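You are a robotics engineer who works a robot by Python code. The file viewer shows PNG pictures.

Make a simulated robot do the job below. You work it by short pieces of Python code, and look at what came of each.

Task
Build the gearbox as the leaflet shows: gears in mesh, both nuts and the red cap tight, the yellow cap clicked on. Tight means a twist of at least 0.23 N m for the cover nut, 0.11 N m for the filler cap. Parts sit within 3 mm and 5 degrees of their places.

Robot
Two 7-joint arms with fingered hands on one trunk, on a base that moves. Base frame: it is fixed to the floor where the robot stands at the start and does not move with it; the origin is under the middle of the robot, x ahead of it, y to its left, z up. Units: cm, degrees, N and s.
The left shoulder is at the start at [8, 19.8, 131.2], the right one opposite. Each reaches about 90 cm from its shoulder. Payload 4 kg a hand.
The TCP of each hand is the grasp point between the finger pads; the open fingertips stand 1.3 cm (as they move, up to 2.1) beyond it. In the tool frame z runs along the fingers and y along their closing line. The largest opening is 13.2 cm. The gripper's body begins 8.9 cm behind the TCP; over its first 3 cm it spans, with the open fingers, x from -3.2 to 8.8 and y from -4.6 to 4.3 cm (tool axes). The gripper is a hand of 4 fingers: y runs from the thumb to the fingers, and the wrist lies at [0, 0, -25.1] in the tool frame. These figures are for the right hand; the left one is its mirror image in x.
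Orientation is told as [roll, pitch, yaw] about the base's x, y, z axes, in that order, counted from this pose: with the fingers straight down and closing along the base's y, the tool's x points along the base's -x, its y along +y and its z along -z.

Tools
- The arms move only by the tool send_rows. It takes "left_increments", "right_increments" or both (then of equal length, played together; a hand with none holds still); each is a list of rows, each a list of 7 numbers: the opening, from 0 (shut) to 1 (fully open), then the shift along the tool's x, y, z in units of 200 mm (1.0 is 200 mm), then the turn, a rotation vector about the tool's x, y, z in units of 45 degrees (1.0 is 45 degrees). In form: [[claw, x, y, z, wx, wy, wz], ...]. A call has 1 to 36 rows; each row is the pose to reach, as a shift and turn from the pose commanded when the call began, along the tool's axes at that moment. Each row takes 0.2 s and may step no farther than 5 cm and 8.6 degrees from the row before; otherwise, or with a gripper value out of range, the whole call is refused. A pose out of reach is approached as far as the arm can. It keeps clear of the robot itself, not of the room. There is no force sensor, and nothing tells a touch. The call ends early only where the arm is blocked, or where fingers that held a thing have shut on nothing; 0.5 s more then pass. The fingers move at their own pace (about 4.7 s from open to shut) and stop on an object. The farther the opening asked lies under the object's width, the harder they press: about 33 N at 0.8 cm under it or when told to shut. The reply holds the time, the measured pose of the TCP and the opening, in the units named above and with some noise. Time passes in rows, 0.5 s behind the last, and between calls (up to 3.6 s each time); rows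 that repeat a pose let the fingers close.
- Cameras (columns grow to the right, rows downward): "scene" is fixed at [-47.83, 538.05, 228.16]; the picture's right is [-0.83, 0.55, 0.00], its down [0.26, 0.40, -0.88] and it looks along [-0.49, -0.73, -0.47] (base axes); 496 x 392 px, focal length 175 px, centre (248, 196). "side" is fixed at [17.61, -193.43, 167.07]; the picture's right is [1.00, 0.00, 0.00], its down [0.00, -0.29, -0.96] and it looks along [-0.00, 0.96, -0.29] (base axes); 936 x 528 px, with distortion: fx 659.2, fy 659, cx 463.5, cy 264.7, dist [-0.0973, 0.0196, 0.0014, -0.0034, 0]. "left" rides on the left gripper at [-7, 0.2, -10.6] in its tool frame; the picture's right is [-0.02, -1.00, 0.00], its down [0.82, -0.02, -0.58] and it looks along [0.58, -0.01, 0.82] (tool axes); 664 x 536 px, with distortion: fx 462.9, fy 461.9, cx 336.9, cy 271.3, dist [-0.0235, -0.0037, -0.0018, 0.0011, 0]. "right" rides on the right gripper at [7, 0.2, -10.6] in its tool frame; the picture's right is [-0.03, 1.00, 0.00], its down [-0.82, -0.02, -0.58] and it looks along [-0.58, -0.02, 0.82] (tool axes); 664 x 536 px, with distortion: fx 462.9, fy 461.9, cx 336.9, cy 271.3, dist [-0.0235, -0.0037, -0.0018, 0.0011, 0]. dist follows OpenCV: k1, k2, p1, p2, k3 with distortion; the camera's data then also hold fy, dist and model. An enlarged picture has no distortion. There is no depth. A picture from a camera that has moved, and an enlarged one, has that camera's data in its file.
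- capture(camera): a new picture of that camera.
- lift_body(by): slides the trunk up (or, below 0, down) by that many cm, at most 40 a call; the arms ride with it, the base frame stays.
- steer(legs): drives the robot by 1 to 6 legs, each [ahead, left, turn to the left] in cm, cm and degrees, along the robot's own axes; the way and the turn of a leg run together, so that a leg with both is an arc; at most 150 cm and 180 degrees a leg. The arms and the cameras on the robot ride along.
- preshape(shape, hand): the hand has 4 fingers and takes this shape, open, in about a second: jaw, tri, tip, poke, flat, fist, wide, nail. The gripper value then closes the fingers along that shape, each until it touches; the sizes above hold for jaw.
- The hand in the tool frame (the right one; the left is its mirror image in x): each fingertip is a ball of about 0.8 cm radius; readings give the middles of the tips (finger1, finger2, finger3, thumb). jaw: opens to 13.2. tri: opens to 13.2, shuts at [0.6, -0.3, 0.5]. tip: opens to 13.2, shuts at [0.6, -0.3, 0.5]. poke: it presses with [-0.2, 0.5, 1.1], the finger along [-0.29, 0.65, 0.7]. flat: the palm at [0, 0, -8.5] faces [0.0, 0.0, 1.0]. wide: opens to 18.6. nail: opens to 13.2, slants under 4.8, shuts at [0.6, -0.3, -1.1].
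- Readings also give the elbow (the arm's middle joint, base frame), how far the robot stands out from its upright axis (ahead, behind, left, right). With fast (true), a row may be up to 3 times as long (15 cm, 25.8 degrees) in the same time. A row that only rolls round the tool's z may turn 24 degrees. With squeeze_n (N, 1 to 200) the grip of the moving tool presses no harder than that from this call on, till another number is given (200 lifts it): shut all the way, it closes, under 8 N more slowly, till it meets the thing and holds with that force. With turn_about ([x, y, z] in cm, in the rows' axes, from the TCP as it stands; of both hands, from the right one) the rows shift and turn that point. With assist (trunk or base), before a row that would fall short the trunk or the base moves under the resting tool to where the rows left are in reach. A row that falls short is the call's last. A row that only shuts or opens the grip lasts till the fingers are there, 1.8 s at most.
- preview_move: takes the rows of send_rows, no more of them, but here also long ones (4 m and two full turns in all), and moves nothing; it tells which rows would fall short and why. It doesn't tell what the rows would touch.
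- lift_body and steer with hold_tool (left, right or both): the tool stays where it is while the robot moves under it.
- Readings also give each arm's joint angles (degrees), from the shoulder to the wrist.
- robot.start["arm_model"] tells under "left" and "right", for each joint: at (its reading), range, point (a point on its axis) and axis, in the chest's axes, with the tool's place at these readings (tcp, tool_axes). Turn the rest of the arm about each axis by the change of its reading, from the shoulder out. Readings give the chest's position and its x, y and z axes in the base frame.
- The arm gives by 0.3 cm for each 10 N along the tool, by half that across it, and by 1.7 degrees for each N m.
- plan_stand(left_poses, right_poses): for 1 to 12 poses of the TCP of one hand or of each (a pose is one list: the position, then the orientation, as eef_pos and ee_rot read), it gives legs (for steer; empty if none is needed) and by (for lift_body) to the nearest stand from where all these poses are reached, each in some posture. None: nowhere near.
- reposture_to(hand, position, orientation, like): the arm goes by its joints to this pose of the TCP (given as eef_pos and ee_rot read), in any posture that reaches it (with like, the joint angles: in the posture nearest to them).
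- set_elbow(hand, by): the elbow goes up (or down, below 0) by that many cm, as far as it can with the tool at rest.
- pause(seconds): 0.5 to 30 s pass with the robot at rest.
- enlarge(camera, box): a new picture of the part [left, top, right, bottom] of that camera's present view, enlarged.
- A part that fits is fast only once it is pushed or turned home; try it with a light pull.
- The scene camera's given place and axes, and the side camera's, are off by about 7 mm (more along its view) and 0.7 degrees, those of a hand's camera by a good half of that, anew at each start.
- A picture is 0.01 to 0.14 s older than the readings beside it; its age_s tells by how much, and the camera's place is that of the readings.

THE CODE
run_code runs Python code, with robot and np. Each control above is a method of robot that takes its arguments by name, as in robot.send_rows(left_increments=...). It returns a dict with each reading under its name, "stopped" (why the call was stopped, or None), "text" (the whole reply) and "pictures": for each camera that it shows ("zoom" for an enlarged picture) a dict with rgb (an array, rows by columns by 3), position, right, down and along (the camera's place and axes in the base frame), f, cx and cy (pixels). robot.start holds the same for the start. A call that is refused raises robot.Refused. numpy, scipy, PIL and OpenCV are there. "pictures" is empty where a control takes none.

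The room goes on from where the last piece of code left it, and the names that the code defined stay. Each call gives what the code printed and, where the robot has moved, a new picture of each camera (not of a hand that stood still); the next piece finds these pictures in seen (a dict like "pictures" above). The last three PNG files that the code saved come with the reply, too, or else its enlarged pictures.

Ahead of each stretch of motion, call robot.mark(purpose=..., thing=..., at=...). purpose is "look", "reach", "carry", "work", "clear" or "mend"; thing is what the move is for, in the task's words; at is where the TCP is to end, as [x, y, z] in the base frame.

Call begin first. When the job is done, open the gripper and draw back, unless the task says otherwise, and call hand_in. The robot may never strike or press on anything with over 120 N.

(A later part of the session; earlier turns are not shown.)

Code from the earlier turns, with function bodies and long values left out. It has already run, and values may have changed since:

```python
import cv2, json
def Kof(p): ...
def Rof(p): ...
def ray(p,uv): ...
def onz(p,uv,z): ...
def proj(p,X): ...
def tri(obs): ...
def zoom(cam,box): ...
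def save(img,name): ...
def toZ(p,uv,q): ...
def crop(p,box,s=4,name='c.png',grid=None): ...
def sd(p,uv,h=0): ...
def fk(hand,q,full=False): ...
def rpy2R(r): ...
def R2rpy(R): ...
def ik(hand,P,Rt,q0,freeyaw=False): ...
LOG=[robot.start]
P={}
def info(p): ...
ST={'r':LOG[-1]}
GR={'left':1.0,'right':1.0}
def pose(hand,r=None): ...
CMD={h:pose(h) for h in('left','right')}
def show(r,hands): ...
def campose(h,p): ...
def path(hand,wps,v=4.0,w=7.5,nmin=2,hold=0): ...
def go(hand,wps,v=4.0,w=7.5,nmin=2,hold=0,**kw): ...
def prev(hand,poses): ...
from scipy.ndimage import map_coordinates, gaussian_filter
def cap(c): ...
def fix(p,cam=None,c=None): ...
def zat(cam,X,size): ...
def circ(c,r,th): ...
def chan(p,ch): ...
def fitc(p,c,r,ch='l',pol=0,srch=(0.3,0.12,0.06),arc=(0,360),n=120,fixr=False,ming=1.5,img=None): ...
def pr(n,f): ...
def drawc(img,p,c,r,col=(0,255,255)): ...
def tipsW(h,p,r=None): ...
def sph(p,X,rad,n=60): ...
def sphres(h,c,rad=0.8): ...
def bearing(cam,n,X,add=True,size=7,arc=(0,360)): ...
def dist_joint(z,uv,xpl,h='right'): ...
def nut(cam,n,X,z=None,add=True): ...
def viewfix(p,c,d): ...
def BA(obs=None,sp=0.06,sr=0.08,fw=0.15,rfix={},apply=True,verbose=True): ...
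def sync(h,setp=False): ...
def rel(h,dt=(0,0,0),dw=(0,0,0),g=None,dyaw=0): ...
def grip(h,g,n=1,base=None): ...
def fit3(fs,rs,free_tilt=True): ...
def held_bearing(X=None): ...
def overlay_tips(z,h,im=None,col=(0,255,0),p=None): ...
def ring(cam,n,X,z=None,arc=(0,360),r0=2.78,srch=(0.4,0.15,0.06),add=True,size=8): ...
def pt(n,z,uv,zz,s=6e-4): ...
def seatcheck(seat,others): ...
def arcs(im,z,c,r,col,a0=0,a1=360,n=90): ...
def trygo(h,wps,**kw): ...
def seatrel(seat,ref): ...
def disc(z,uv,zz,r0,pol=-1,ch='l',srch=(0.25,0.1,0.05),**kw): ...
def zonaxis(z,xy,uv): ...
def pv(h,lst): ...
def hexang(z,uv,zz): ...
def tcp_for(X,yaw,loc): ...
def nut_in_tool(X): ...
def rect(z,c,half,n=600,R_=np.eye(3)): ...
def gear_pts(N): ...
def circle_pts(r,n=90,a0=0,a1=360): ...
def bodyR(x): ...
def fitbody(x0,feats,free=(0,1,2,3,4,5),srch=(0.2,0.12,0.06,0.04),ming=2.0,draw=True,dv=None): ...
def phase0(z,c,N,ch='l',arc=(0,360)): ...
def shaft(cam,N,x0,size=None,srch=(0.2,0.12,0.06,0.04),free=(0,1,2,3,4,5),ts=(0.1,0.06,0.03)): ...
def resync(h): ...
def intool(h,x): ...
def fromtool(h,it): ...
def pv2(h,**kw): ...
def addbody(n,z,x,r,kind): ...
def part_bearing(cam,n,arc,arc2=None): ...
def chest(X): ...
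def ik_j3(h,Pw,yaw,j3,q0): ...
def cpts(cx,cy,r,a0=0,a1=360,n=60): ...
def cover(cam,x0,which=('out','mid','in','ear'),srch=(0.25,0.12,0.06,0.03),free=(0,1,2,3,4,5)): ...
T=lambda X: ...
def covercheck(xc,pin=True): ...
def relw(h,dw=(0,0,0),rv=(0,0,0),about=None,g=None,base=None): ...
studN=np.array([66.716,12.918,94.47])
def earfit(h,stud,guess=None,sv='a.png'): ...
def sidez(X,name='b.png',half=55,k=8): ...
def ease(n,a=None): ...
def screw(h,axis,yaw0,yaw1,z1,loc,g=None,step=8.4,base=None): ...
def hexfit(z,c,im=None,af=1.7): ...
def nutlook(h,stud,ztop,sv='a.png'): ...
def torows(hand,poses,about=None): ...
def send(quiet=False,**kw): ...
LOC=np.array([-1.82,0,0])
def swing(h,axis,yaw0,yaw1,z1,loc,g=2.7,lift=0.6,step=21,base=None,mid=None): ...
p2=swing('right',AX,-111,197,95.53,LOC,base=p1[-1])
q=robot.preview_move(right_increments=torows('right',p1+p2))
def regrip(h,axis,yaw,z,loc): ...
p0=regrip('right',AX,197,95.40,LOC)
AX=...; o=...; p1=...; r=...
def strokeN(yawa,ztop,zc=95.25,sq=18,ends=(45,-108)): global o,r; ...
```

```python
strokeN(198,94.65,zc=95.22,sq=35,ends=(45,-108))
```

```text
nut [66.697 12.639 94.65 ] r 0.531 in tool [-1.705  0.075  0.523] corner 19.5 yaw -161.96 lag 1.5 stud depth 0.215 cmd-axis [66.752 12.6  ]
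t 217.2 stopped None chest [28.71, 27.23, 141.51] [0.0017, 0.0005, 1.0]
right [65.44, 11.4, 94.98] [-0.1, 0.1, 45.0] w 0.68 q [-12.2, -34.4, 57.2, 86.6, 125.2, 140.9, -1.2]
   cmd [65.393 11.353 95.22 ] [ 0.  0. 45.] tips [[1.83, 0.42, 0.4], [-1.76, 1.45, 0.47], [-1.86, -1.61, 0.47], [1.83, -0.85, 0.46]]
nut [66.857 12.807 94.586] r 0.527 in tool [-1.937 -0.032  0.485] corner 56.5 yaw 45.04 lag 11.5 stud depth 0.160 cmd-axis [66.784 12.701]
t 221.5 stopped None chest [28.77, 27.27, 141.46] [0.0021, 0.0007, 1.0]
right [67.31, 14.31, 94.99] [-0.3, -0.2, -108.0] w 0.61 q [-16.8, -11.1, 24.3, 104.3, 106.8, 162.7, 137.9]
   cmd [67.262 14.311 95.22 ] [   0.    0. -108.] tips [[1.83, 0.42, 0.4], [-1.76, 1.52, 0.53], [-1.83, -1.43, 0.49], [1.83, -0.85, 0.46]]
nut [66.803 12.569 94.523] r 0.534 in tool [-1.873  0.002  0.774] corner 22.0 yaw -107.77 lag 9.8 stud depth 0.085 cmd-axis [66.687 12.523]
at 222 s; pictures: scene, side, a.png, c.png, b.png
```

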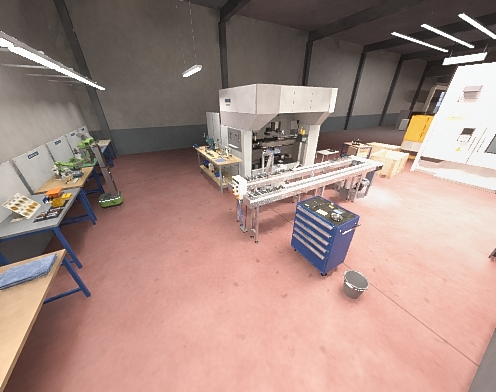

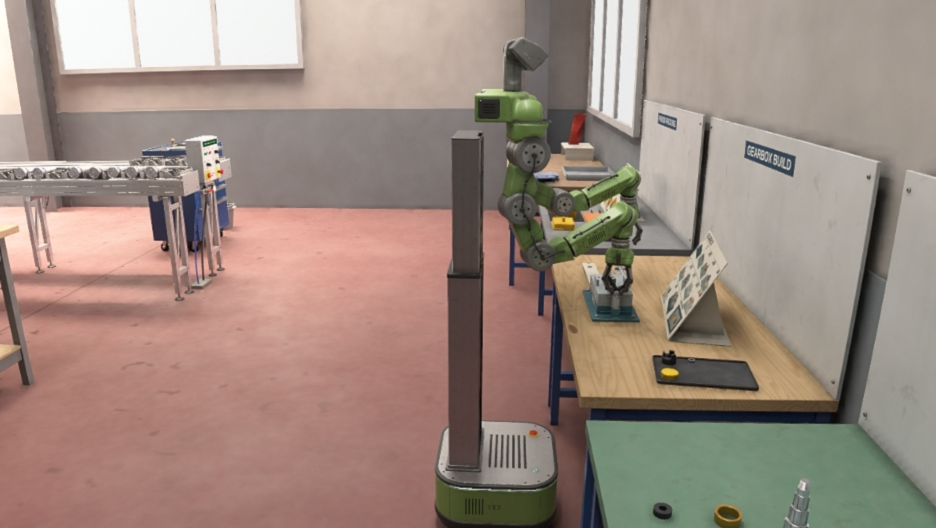

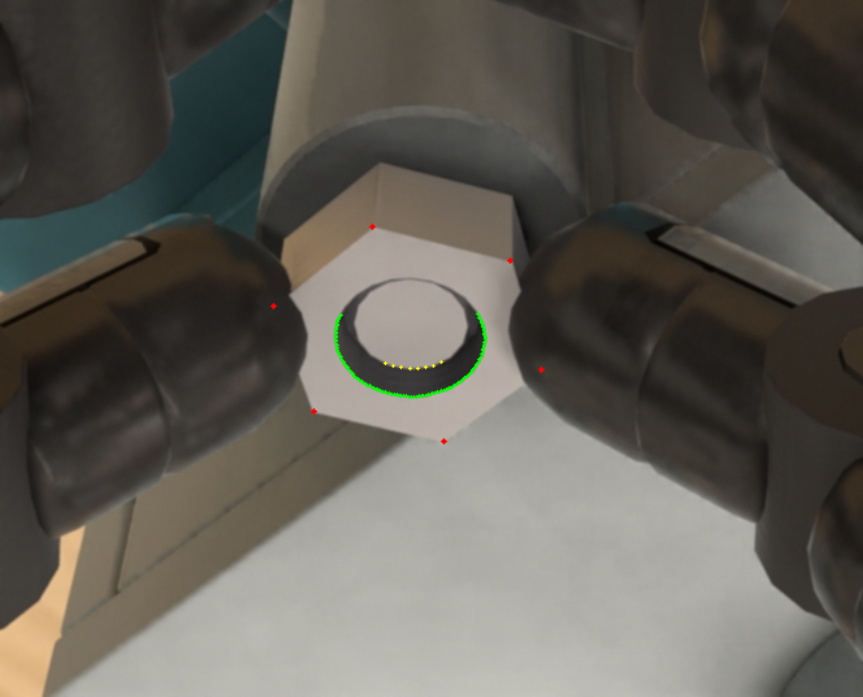

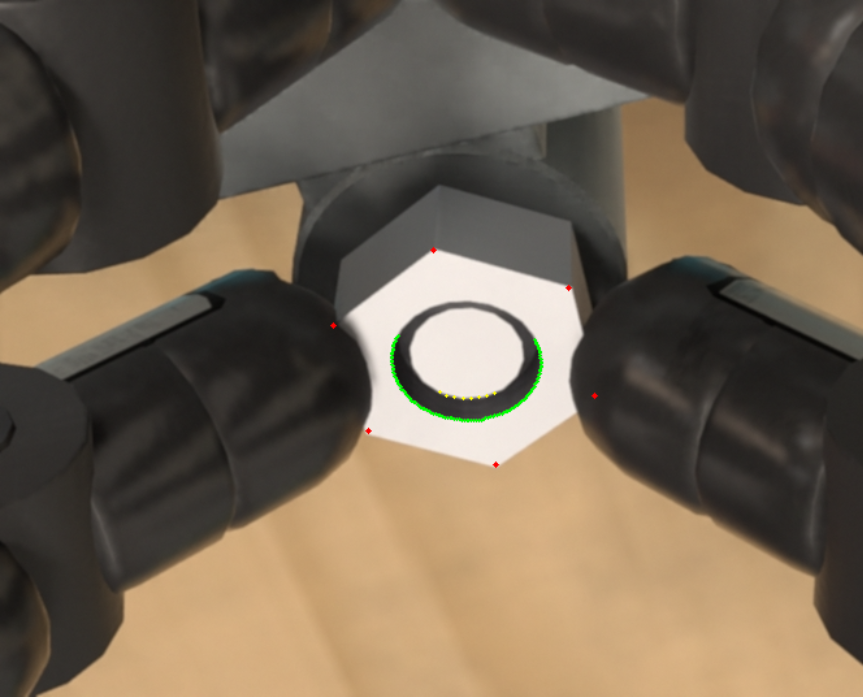

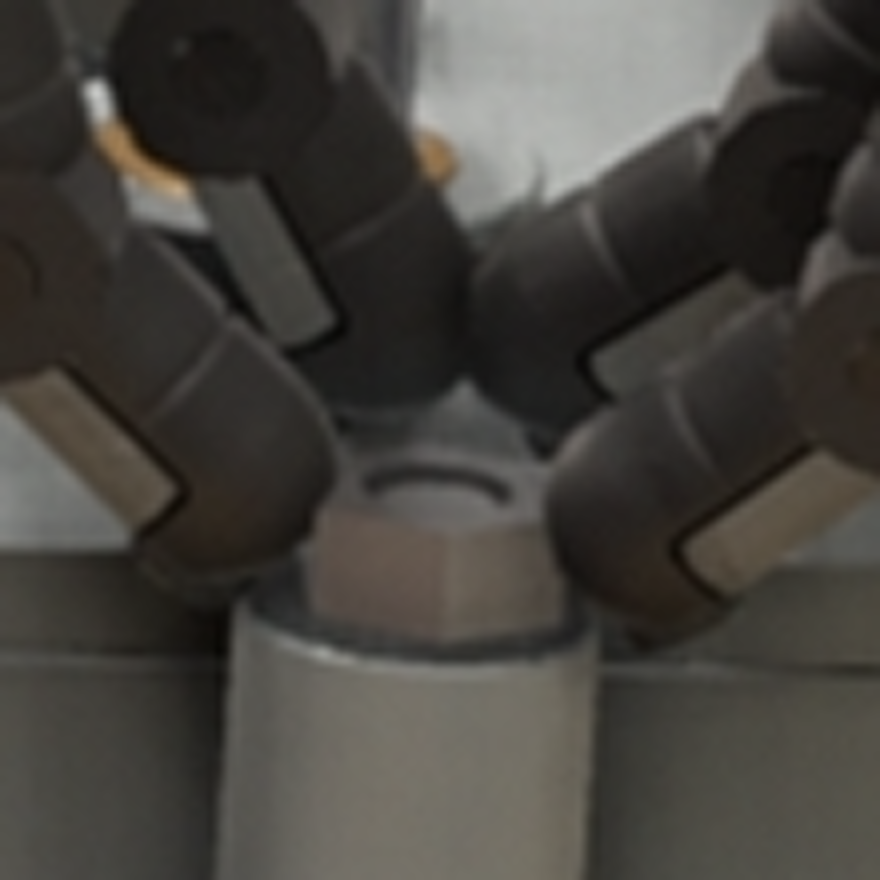

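```python
strokeN(198,94.53,zc=95.18,sq=200,ends=(140,90))
```

```text
nut [66.797 12.744 94.53 ] r 0.528 in tool [-1.57   0.112  0.6  ] corner 21.0 yaw -161.92 lag 2.9 stud depth 0.090 cmd-axis [66.889 12.605]
t 231.2 stopped None chest [28.66, 27.23, 141.72] [0.0009, 0.0007, 1.0]
right [68.03, 11.58, 95.38] [0.0, -0.2, 140.1] w 0.98 q [-11.5, -37.0, 72.6, 68.1, 132.7, 130.6, -89.8]
   cmd [68.074 11.47  95.18 ] [  0.   0. 140.] tips [[1.79, 0.59, 0.15], [-1.8, 0.9, 0.25], [-1.76, -1.08, 0.28], [1.84, -0.57, 0.2]]
nut [66.67  12.781 94.506] r 0.525 in tool [-1.871  0.002  1.03 ] corner 17.5 yaw 140.35 lag -2.8 stud depth 0.100 cmd-axis [66.628 12.664]
lagging
at 232 s; pictures: scene, right, side, a.png, b.png
```

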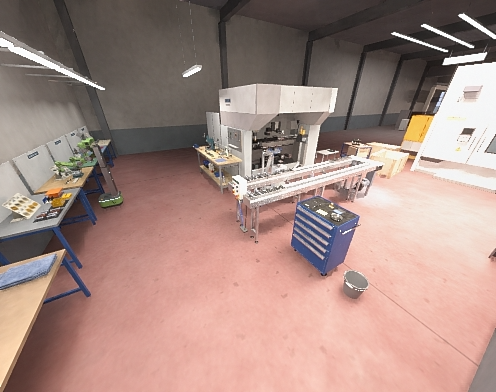

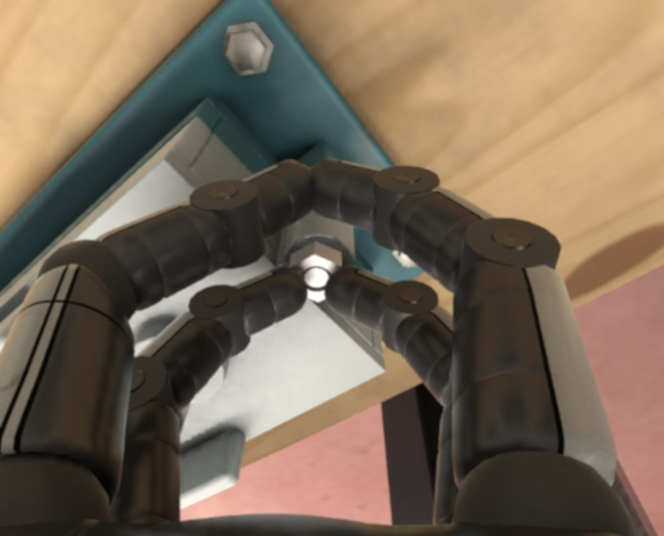

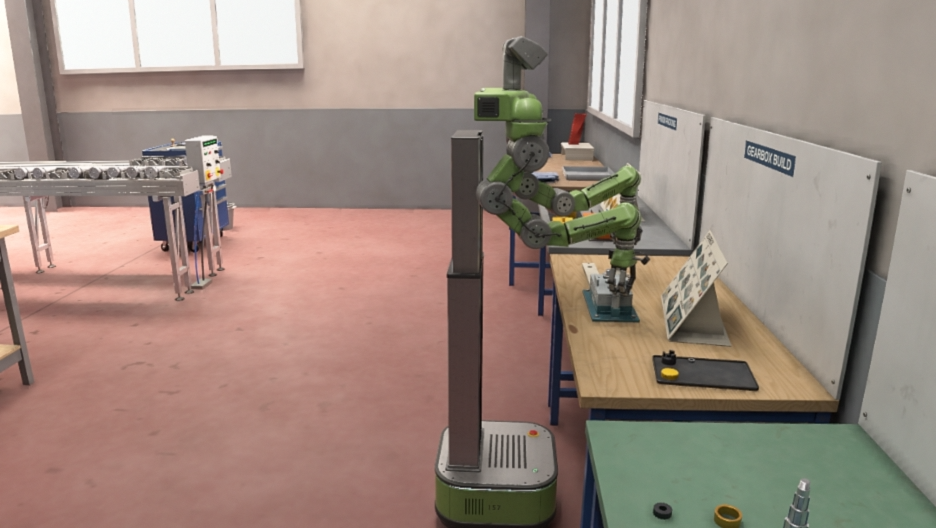

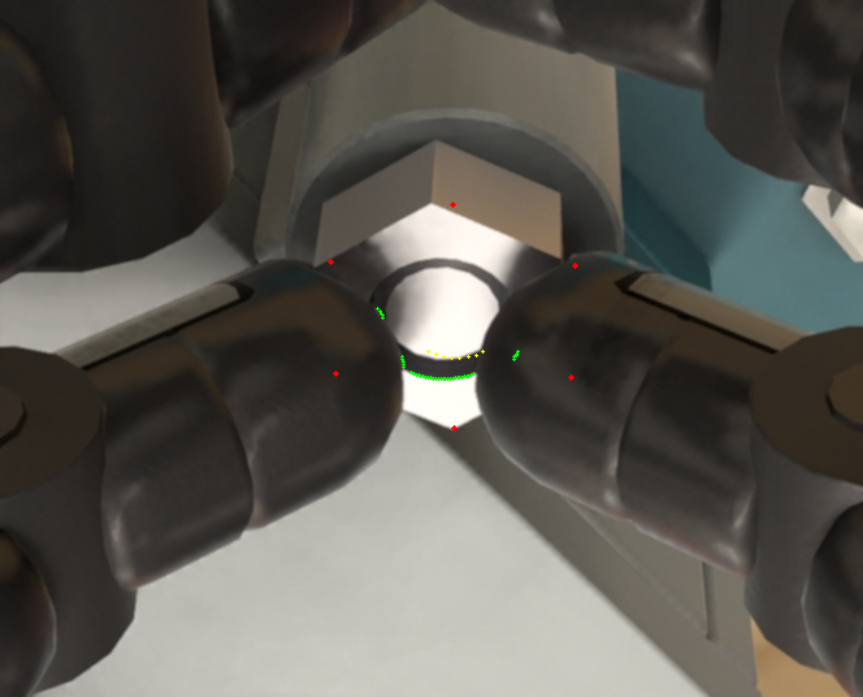

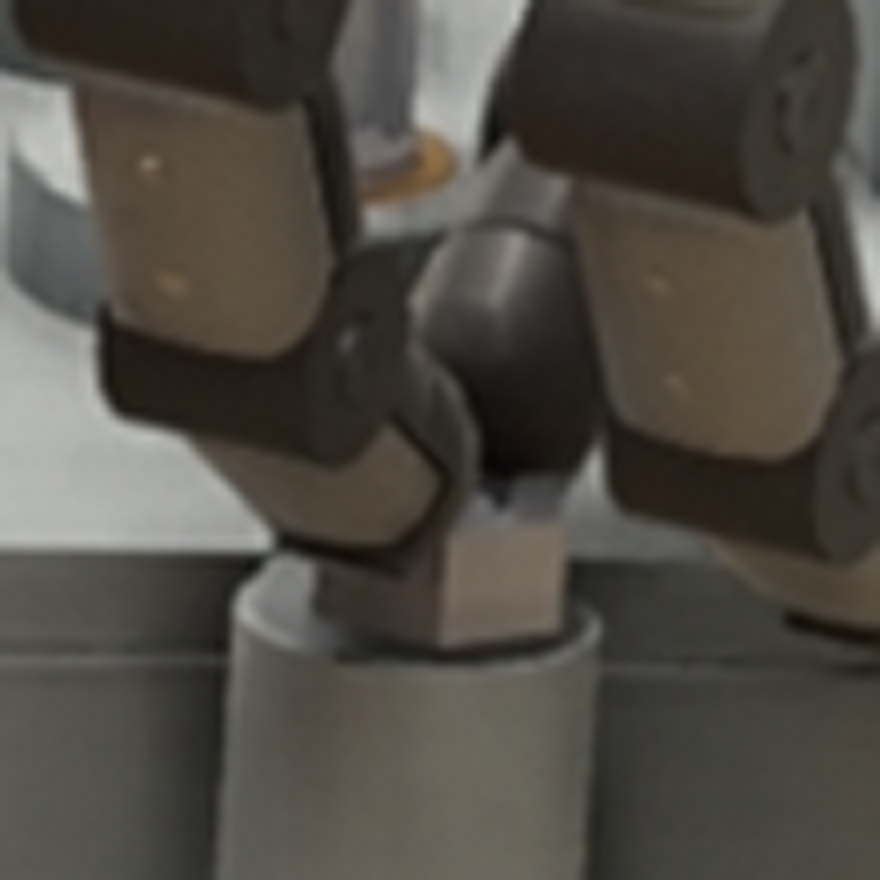

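```python
z=o['z'];im=z['rgb'].copy();cd=140+180
c=onz(fix(z),[443/1.3,318/1.3],94.52);c=np.ravel(c)
fn=fitc(z,c,0.53,'l',1,srch=(0.08,0.04),img=im,ming=2,arc=[(cd-50,cd+50),(cd+160,cd+200)]);pr('n',fn)
fs=fitc(z,np.ravel(onz(fix(z),[443/1.3,311/1.3],94.52)),0.4,'l',-1,srch=(0.08,0.04),img=im,ming=2,arc=[(cd-50,cd+50),(cd+150,cd+210)]);pr('s',fs)
uv=proj(fix(z),fs['c']);print(zonaxis(z,fn['c'],uv),hexfit(z,fn['c'],im))
save(cv2.resize(im,None,fx=1.3,fy=1.3),'a.png')
print(ST['r']['text'])
```

```text
n [66.744 12.827 94.52 ] r 0.530 rms 0.0016 n 48
s [66.779 12.79  94.52 ] r 0.401 rms 0.0022 n 54
(np.float64(94.45), np.float64(0.0)) 20.5
time_s: 231.2
left_eef_pos: [79.95, 60.0, 100.11]
left_ee_rot: [0.1, 0.5, -97.3]
left_width: 6.05
left_shape: jaw
left_fingertips: [[-1.82, 3.79, 0.48], [1.81, 3.79, 0.51], [1.76, -3.77, 0.54], [-1.74, -3.81, 0.47]]
left_joint angles: [21.3, -2.9, 54.1, 60.8, 58.2, -146.0, 33.5]
left_elbow: [51.58, 50.87, 117.12]
right_eef_pos: [68.03, 11.58, 95.38]
right_ee_rot: [0.0, -0.2, 140.1]
right_width: 0.98
right_shape: jaw
right_fingertips: [[1.79, 0.59, 0.15], [-1.8, 0.9, 0.25], [-1.76, -1.08, 0.28], [1.84, -0.57, 0.2]]
right_joint angles: [-11.5, -37.0, 72.6, 68.1, 132.7, 130.6, -89.8]
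right_elbow: [37.79, 7.5, 116.99]
right joints allow a turn about the tool's z of: [280.0, -90.0]
trunk travel left (down, up): [-82.4, 1.6]
robot x, y, heading: [28.54, 27.09, -3.6]
stands out: [56.3, 27.5, 41.9, 28.0]
chest position: [28.66, 27.23, 141.72]
chest axes: [[0.9979, -0.0645, -0.0008], [0.0645, 0.9979, -0.0007], [0.0009, 0.0007, 1.0]]
at 232 s; pictures: a.png
```

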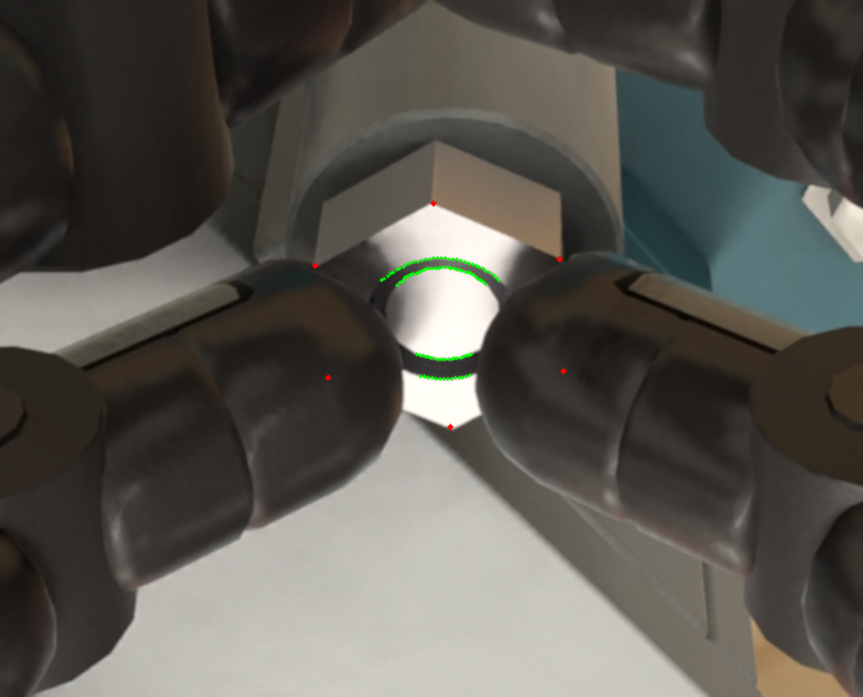

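```python
resync('left')
pl=cap('left');save(cv2.resize(pl['rgb'],None,fx=1.5,fy=1.5),'a.png');print([k for k in P.keys()])
s=zat('side',np.array([80.5,60,88]),25);save(s['rgb'],'b.png')
```

```text
sync left cam [ 79.986  60.038 100.014] [  0.097   0.443 -97.274] read [ 79.95  60.   100.11] cam-cmd [-0.014  0.038  0.014]
cmd now [ 79.968  60.019 100.062] [  0.098   0.472 -97.287]
['L1', 'R1', 'S1', 'R1a', 'L1h', 'L1s', 'L1l', 'L1c', 'R2', 'L2', 'coup2', 'nut1_2', 'nut2_2', 'yel2', 'S2', 'R3', 'n1_3', 'n2_3', 'S3', 's_in', 's_mid', 's_out', 'L3', 'R5', 'R5z', 'hL', 'hS', 'R5b', 'L5b', 'R6z', 'n1_4', 'coup4', 'yel5', 'o1', 'm1', 'i1', 'Lc', 'L6', 'n1_6', 'n2_6', 'm2', 'o2', 'o3', 'o3t', 'sN1', 'red2', 'i2', 'Smid', 'zc', 'red3', 'cov3', 'Lcov', 'spl']
at 234 s; pictures: a.png, b.png
```

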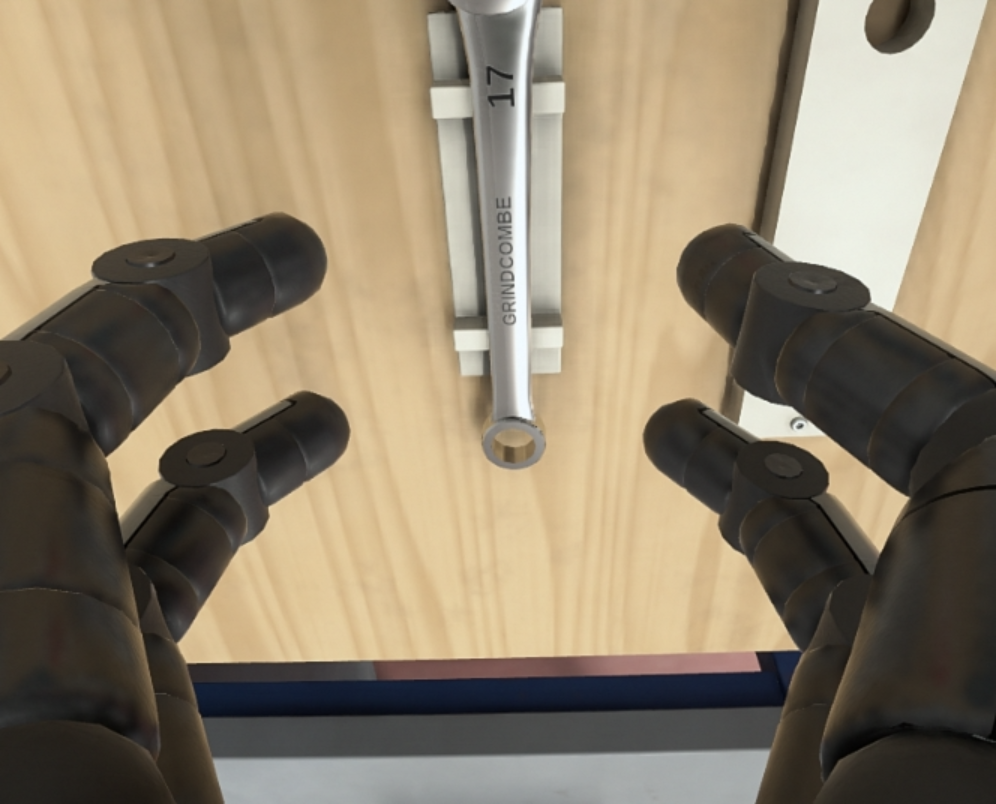

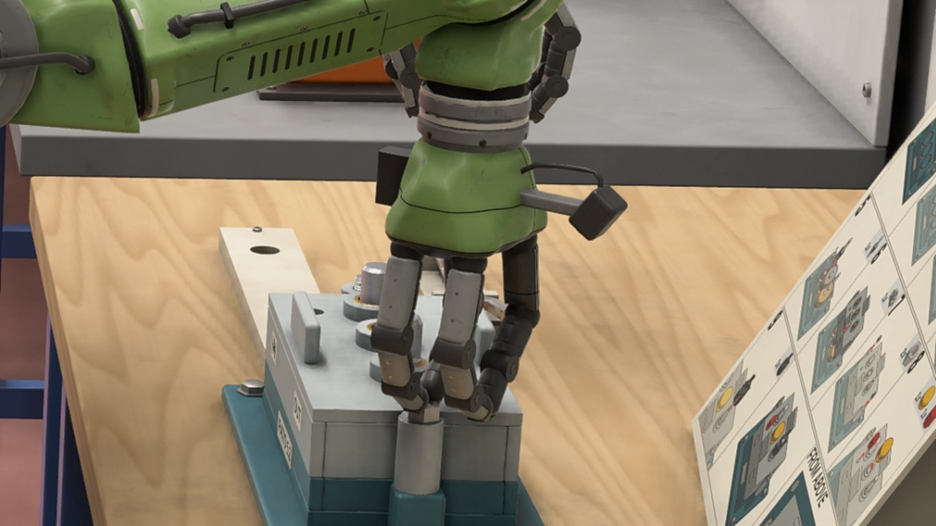

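```python
Wh=np.array([79.5,52,87.5]);c=[]
for i,rr in enumerate(LOG):
    for h,p in rr['pictures'].items():
        if h in('left','right'):
            p['cam']=h
            d=(Wh-np.array(p['position']))@np.array(p['along'])
            if d>0:
                u=np.ravel(proj(fix(p),Wh))
                if 40<u[0]<624 and 40<u[1]<500 and d<45 and d/np.linalg.norm(Wh-np.array(p['position']))>0.7: c.append((i,h,round(d,1),u.round()))
print(c)
ims=[]
for i,h,d,u in c[:12]:
    p=LOG[i]['pictures'][h];im=np.pad(p['rgb'],((100,100),(100,100),(0,0)));u=u.astype(int)+100
    t=cv2.resize(im[u[1]-90:u[1]+90,u[0]-90:u[0]+90],(480,480),interpolation=cv2.INTER_CUBIC);cv2.putText(t,str(i),(5,25),0,1,(255,0,0),2);ims.append(t)
while len(ims)%4: ims.append(ims[0]*0)
save(np.vstack([np.hstack(ims[i:i+4]) for i in range(0,len(ims),4)]),'a.png')
save(P['L1l']['rgb'],'b.png');save(P['red3']['rgb'],'c.png')
```

```text
[]
Traceback (most recent call last):
  File "code105", line 16, in <module>
    save(np.vstack([np.hstack(ims[i:i+4]) for i in range(0,len(ims),4)]),'a.png')
         ~~~~~~~~~^^^^^^^^^^^^^^^^^^^^^^^^^^^^^^^^^^^^^^^^^^^^^^^^^^^^^^
ValueError: need at least one array to concatenate
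at 234 s; pictures: none, as the robot has not moved
```

```python
print(len(LOG),[list(r_['pictures'].keys()) for r_ in LOG[:5]],[list(r_['pictures'].keys()) for r_ in LOG[-3:]])
ks=['L1','L2','L3','L5b','L6','Lc','Lcov','hL','red2','red3','L1s','L1c']
ims=[cv2.putText(cv2.resize(P[k]['rgb'],(498,402)),k,(5,25),0,1,(255,0,0),2) for k in ks]
save(np.vstack([np.hstack(ims[i:i+4]) for i in range(0,len(ims),4)]),'a.png');save(cv2.resize(P['L1l']['rgb'],None,fx=2,fy=2),'b.png')
```

```text
84 [['scene', 'right', 'left', 'side'], [], [], [], []] [[], [], []]
at 234 s; pictures: a.png, b.png
```

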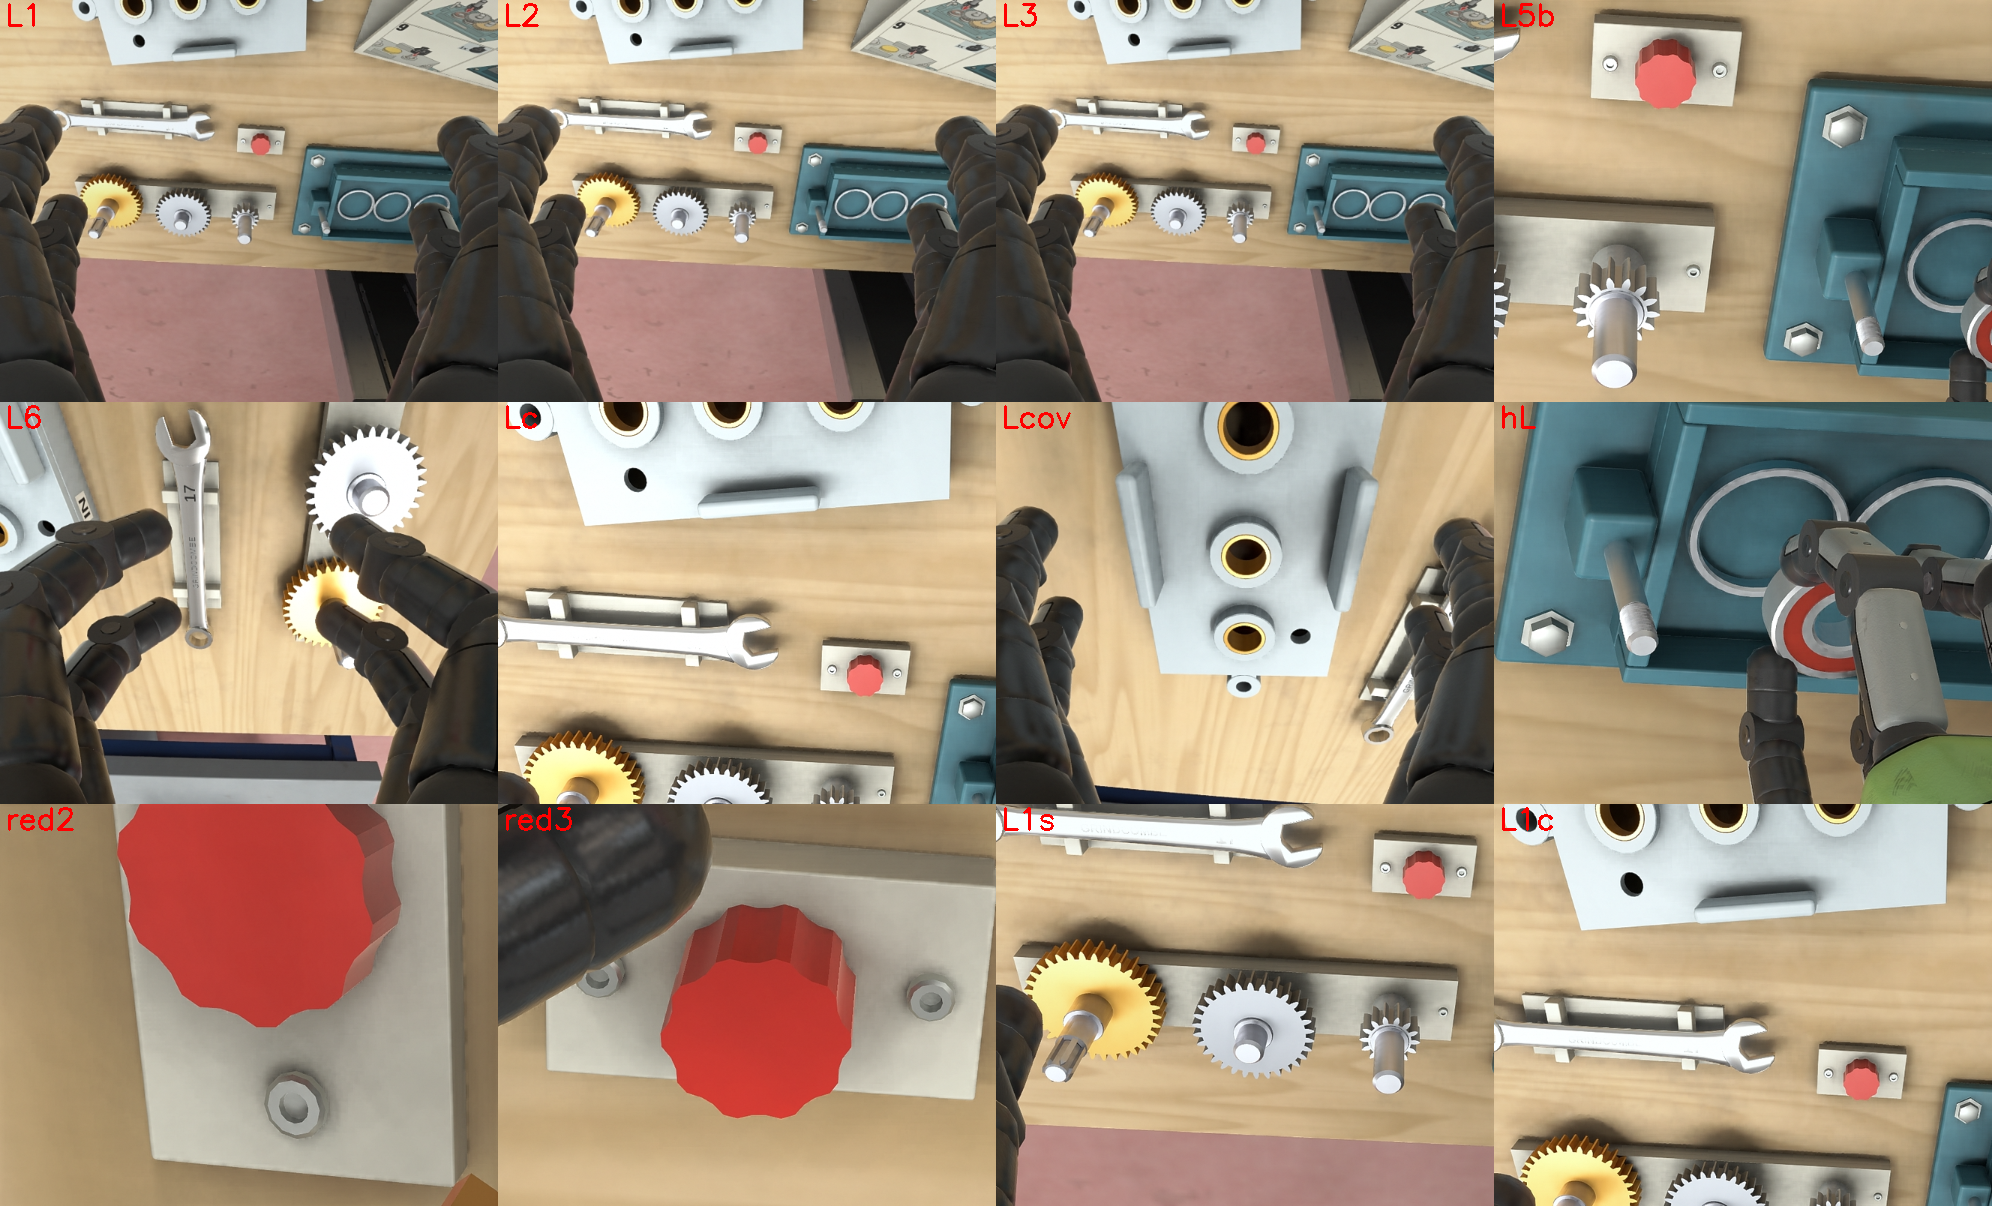

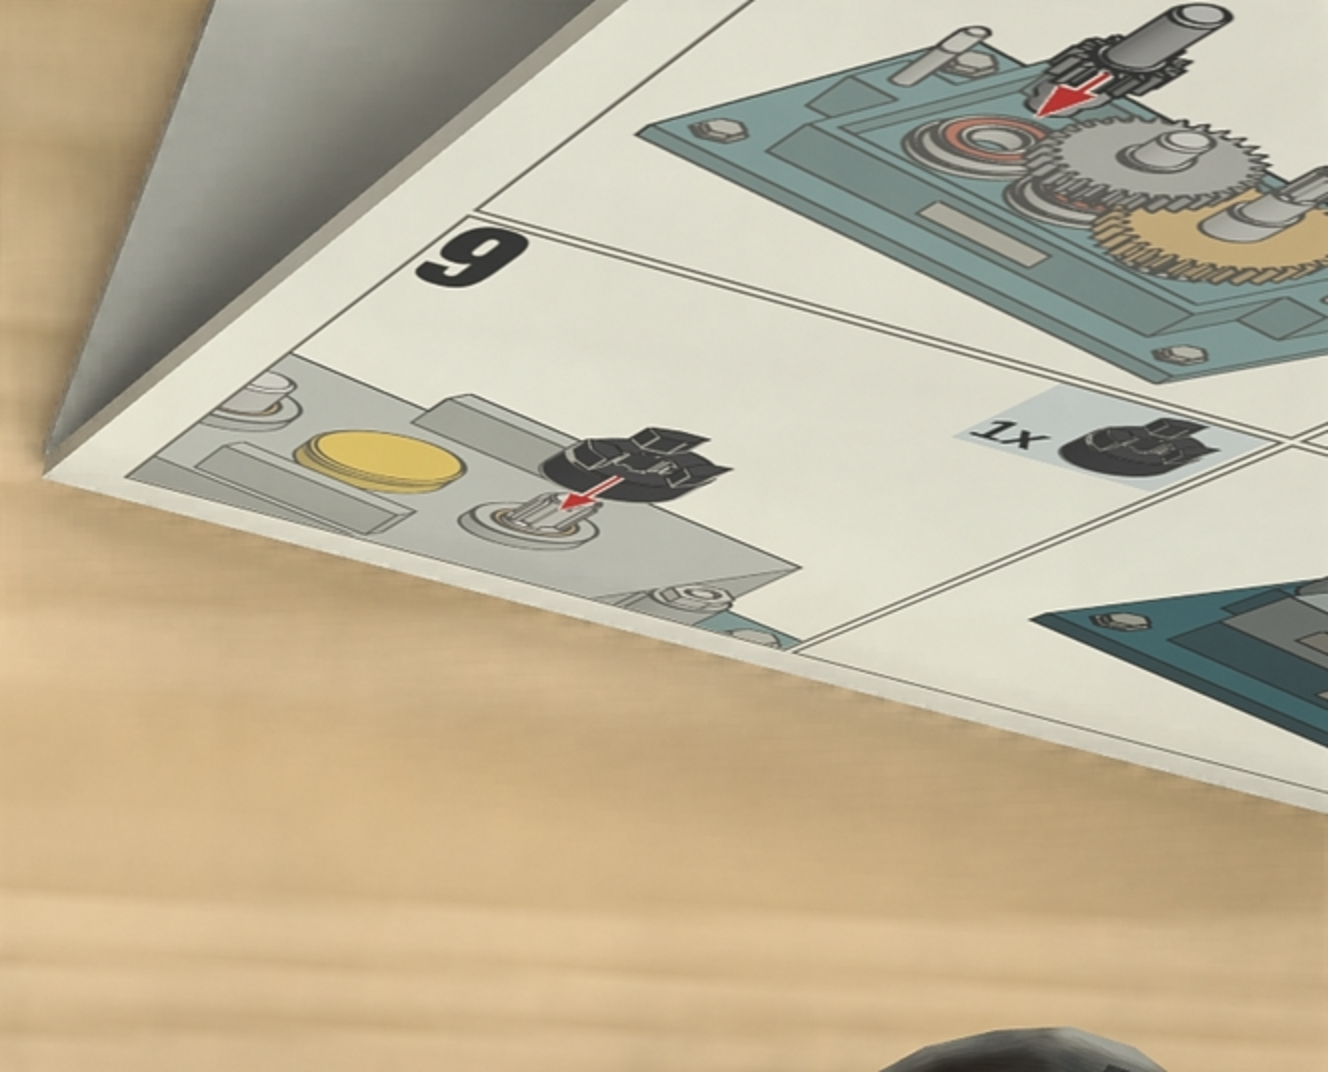

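```python
AX=np.array([66.69,12.66])
p0=grip('right',2.6)+[(np.r_[AX,95.12]-CMD['right'][1]@LOC,CMD['right'][1],2.6/13.2)]
robot.mark(purpose='work',thing='first nut',at=[float(x) for x in p0[-1][0]])
r=send(right=p0,squeeze_n=18);o=nutlook('right',studN,94.52,None);pf0=cap('right')
p0=grip('right',0);p1=screw('right',(AX+o['ax'])/2,140,100,95.08,LOC,g=0)
r=send(right=p0+p1,squeeze_n=18);o=nutlook('right',studN,94.51);sidez(studN+[0,0,0.5]);
```

```text
t 235.5 stopped None chest [28.7, 27.29, 141.77] [0.0014, 0.0004, 1.0]
right [68.08, 11.56, 94.94] [0.1, -0.1, 140.1] w 2.87 q [-11.7, -37.0, 71.9, 68.4, 133.1, 129.8, -89.1]
   cmd [68.084 11.49  95.12 ] [  0.   0. 140.] tips [[1.83, 2.23, 0.61], [-1.76, 2.15, 0.45], [-1.77, -2.03, 0.46], [1.78, -2.25, 0.49]]
nut [66.662 12.762 94.52 ] r 0.529 in tool [-1.8   -0.098  0.57 ] corner 20.5 yaw 140.33 lag 0.2 stud depth 0.065 cmd-axis [66.758 12.714]
t 242.4 stopped None chest [28.57, 27.22, 141.83] [0.001, 0.0009, 1.0]
right [67.12, 10.9, 95.28] [-0.2, 0.0, 100.1] w 1.06 q [-10.6, -36.2, 66.3, 75.8, 130.3, 134.2, -52.9]
   cmd [67.04  10.895 95.08 ] [  0.   0. 100.] tips [[1.78, 0.52, 0.29], [-1.76, 1.12, 0.27], [-1.76, -1.14, 0.24], [1.77, -0.73, 0.28]]
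nut [66.894 12.774 94.51 ] r 0.530 in tool [-1.799  0.049  0.787] corner 39.5 yaw 100.21 lag -0.7 stud depth 0.045 cmd-axis [66.673 12.66 ]
at 243 s; pictures: scene, right, side, a.png, b.png
```

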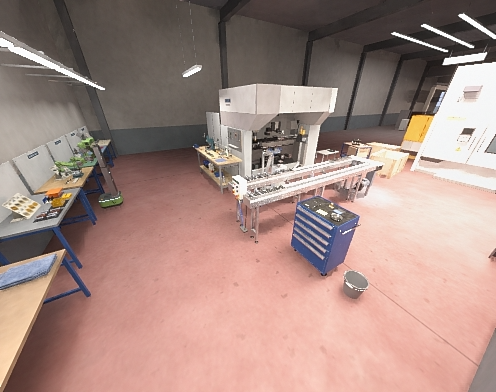

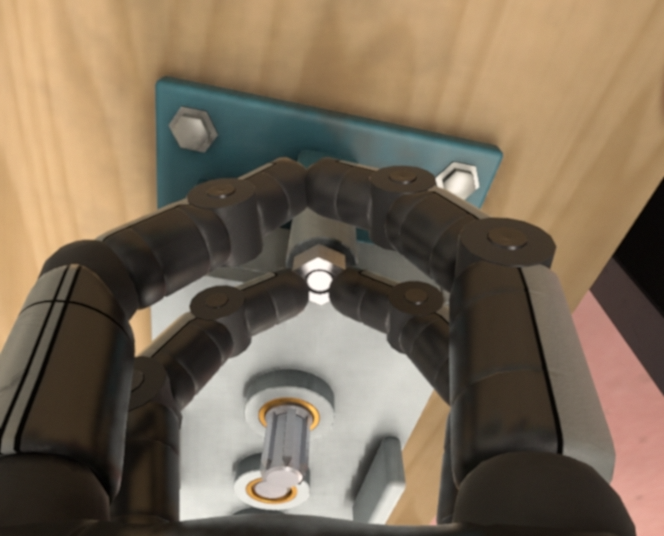

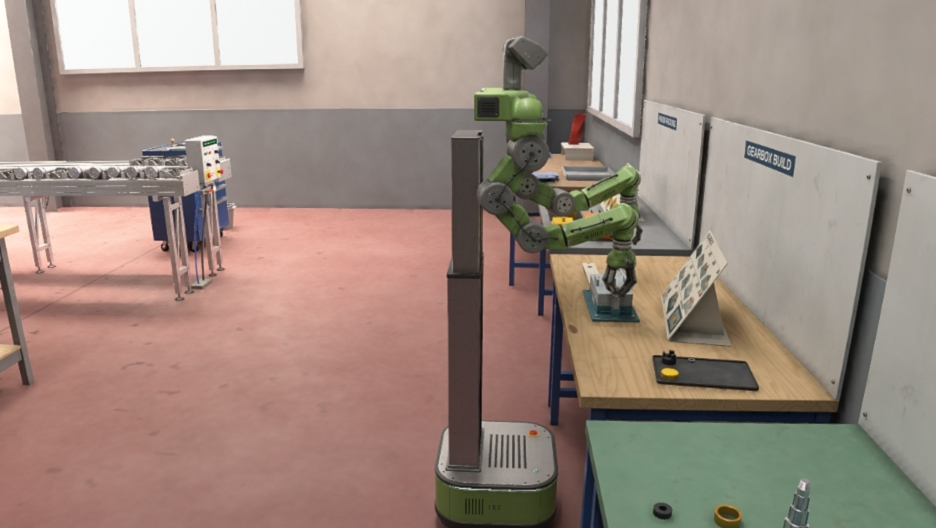

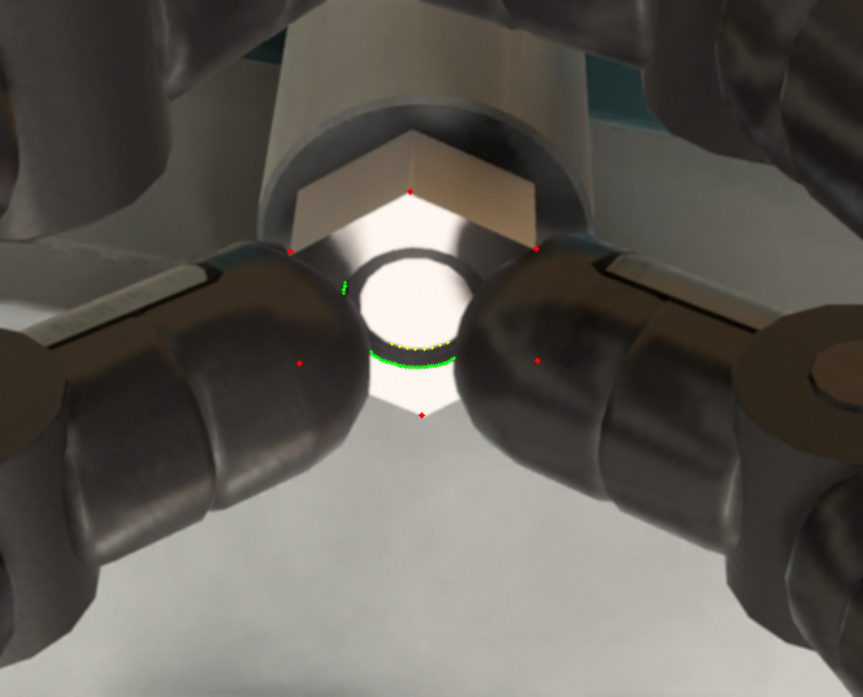

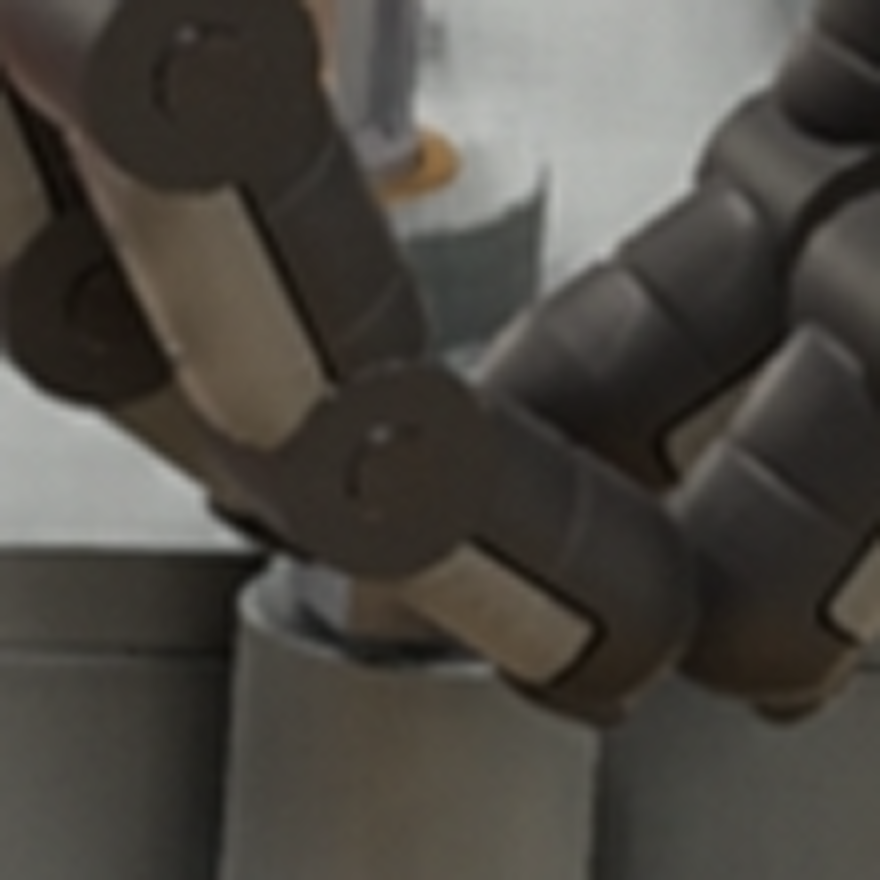

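```python
def nutlook(h,stud,ztop,sv='a.png',guess=(-1.82,0)):
    z=zat(h,stud+[0,0,0.3],6);im=z['rgb'].copy();a,b=campose(h,z);cd=np.degrees(np.arctan2(*(np.array(z['position'])-stud)[[1,0]]))
    pf=fix(z);I=gaussian_filter(z['rgb'].astype(float).mean(2),1);S=lambda X:(lambda U:map_coordinates(I,[U[:,1],U[:,0]],order=1,mode='nearest'))(proj(pf,X))
    th=np.radians(np.r_[np.arange(cd-60,cd+61,6),np.arange(cd+150,cd+211,3)]);best=(-1e9,None)
    for dx in np.arange(-.45,.46,.03):
        for dy in np.arange(-.35,.36,.03):
            c=a+b@np.array([guess[0]+dx,guess[1]+dy,0]);c[2]=ztop;s=np.mean(np.clip(S(circ(c,.565,th))-S(circ(c,.495,th)),-50,50))
            if s>best[0]: best=(s,c)
    fn=fitc(z,best[1],0.53,'l',1,srch=(0.05,0.03),img=im,ming=2,arc=[(cd-55,cd+55),(cd+155,cd+205)],fixr=True);c=fn['c'];ang=hexfit(z,c,im);yaw=R2rpy(b)[2]
    ds=np.arange(-0.12,0.7,0.005);th=np.radians(cd+180+np.linspace(-22,22,15))
    d=ds[np.argmax([np.mean(S(circ(c-[0,0,d],.385,th))-S(circ(c-[0,0,d],.415,th))) for d in ds])];arcs(im,z,c-[0,0,d],0.4,(255,255,0),cd+150,cd+210,8)
    lag=(ang-yaw+30)%60-30
    print('nut',c,'in tool',b.T@(c-a),'corner %.1f yaw %.2f lag %.1f'%(ang,yaw,lag),'stud depth %.3f'%d,'cmd-axis',(CMD[h][0]+c-a)[:2])
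    if sv: save(cv2.resize(im,None,fx=1.3,fy=1.3),sv)
    return dict(c=c,t=b.T@(c-a),ang=ang,yaw=yaw,lag=lag,d=d,ax=(CMD[h][0]+c-a)[:2],z=z,im=im)
PF=[(100,cap('right'))];y=100;AX=np.array([66.70,12.67])
for e in (60,25,-5):
    p1=screw('right',AX,y,e,95.05,LOC,g=0);robot.mark(purpose='work',thing='first nut',at=[float(x) for x in p1[-1][0]])
    r=send(right=p1,squeeze_n=25);o=nutlook('right',studN,94.49);PF.append((e,cap('right')));y=e
    if abs(o['lag'])>3.5 or r['stopped']: break
sidez(studN+[0,0,0.5]);
```

```text
t 246.9 stopped None chest [28.57, 27.22, 141.82] [0.0009, 0.0008, 1.0]
right [65.74, 11.07, 95.26] [-0.1, 0.0, 59.8] w 1.52 q [-11.4, -35.0, 59.6, 83.7, 127.1, 138.6, -15.0]
   cmd [65.79  11.094 95.05 ] [ 0.  0. 60.] tips [[1.82, 0.79, 0.29], [-1.76, 1.12, 0.27], [-1.85, -1.12, 0.23], [1.79, -1.15, 0.3]]
nut [66.835 12.846 94.49 ] in tool [-1.898  0.028  0.899] corner 0.5 yaw 59.86 lag 0.6 stud depth 0.035 cmd-axis [66.72  12.751]
t 249.2 stopped None chest [28.59, 27.25, 141.82] [0.0011, 0.0011, 1.0]
right [64.99, 12.01, 95.32] [0.1, -0.5, 24.9] w 1.31 q [-12.9, -32.7, 52.7, 90.5, 124.6, 142.2, 18.9]
   cmd [65.051 11.901 95.05 ] [ 0.  0. 25.] tips [[1.79, 0.38, 0.13], [-1.76, 1.12, 0.27], [-1.85, -1.12, 0.23], [1.8, -0.67, 0.07]]
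nut [66.836 12.832 94.49 ] in tool [-1.867  0.036  0.868] corner 25.5 yaw 24.86 lag 0.6 stud depth 0.025 cmd-axis [66.736 12.723]
t 251.6 stopped None chest [28.53, 27.3, 141.82] [0.0005, 0.0009, 1.0]
right [64.95, 12.93, 95.3] [-0.1, -0.8, -5.1] w 1.36 q [-15.1, -29.0, 46.5, 94.8, 121.5, 145.6, 48.1]
   cmd [64.887 12.829 95.05 ] [ 0.  0. -5.] tips [[1.79, 0.38, 0.13], [-1.76, 1.12, 0.27], [-1.8, -1.07, 0.16], [1.82, -0.74, 0.15]]
nut [66.857 12.741 94.49 ] in tool [-1.844  0.039  0.858] corner 58.0 yaw -4.97 lag 3.0 stud depth 0.015 cmd-axis [66.739 12.706]
at 252 s; pictures: scene, right, side, a.png, b.png
```

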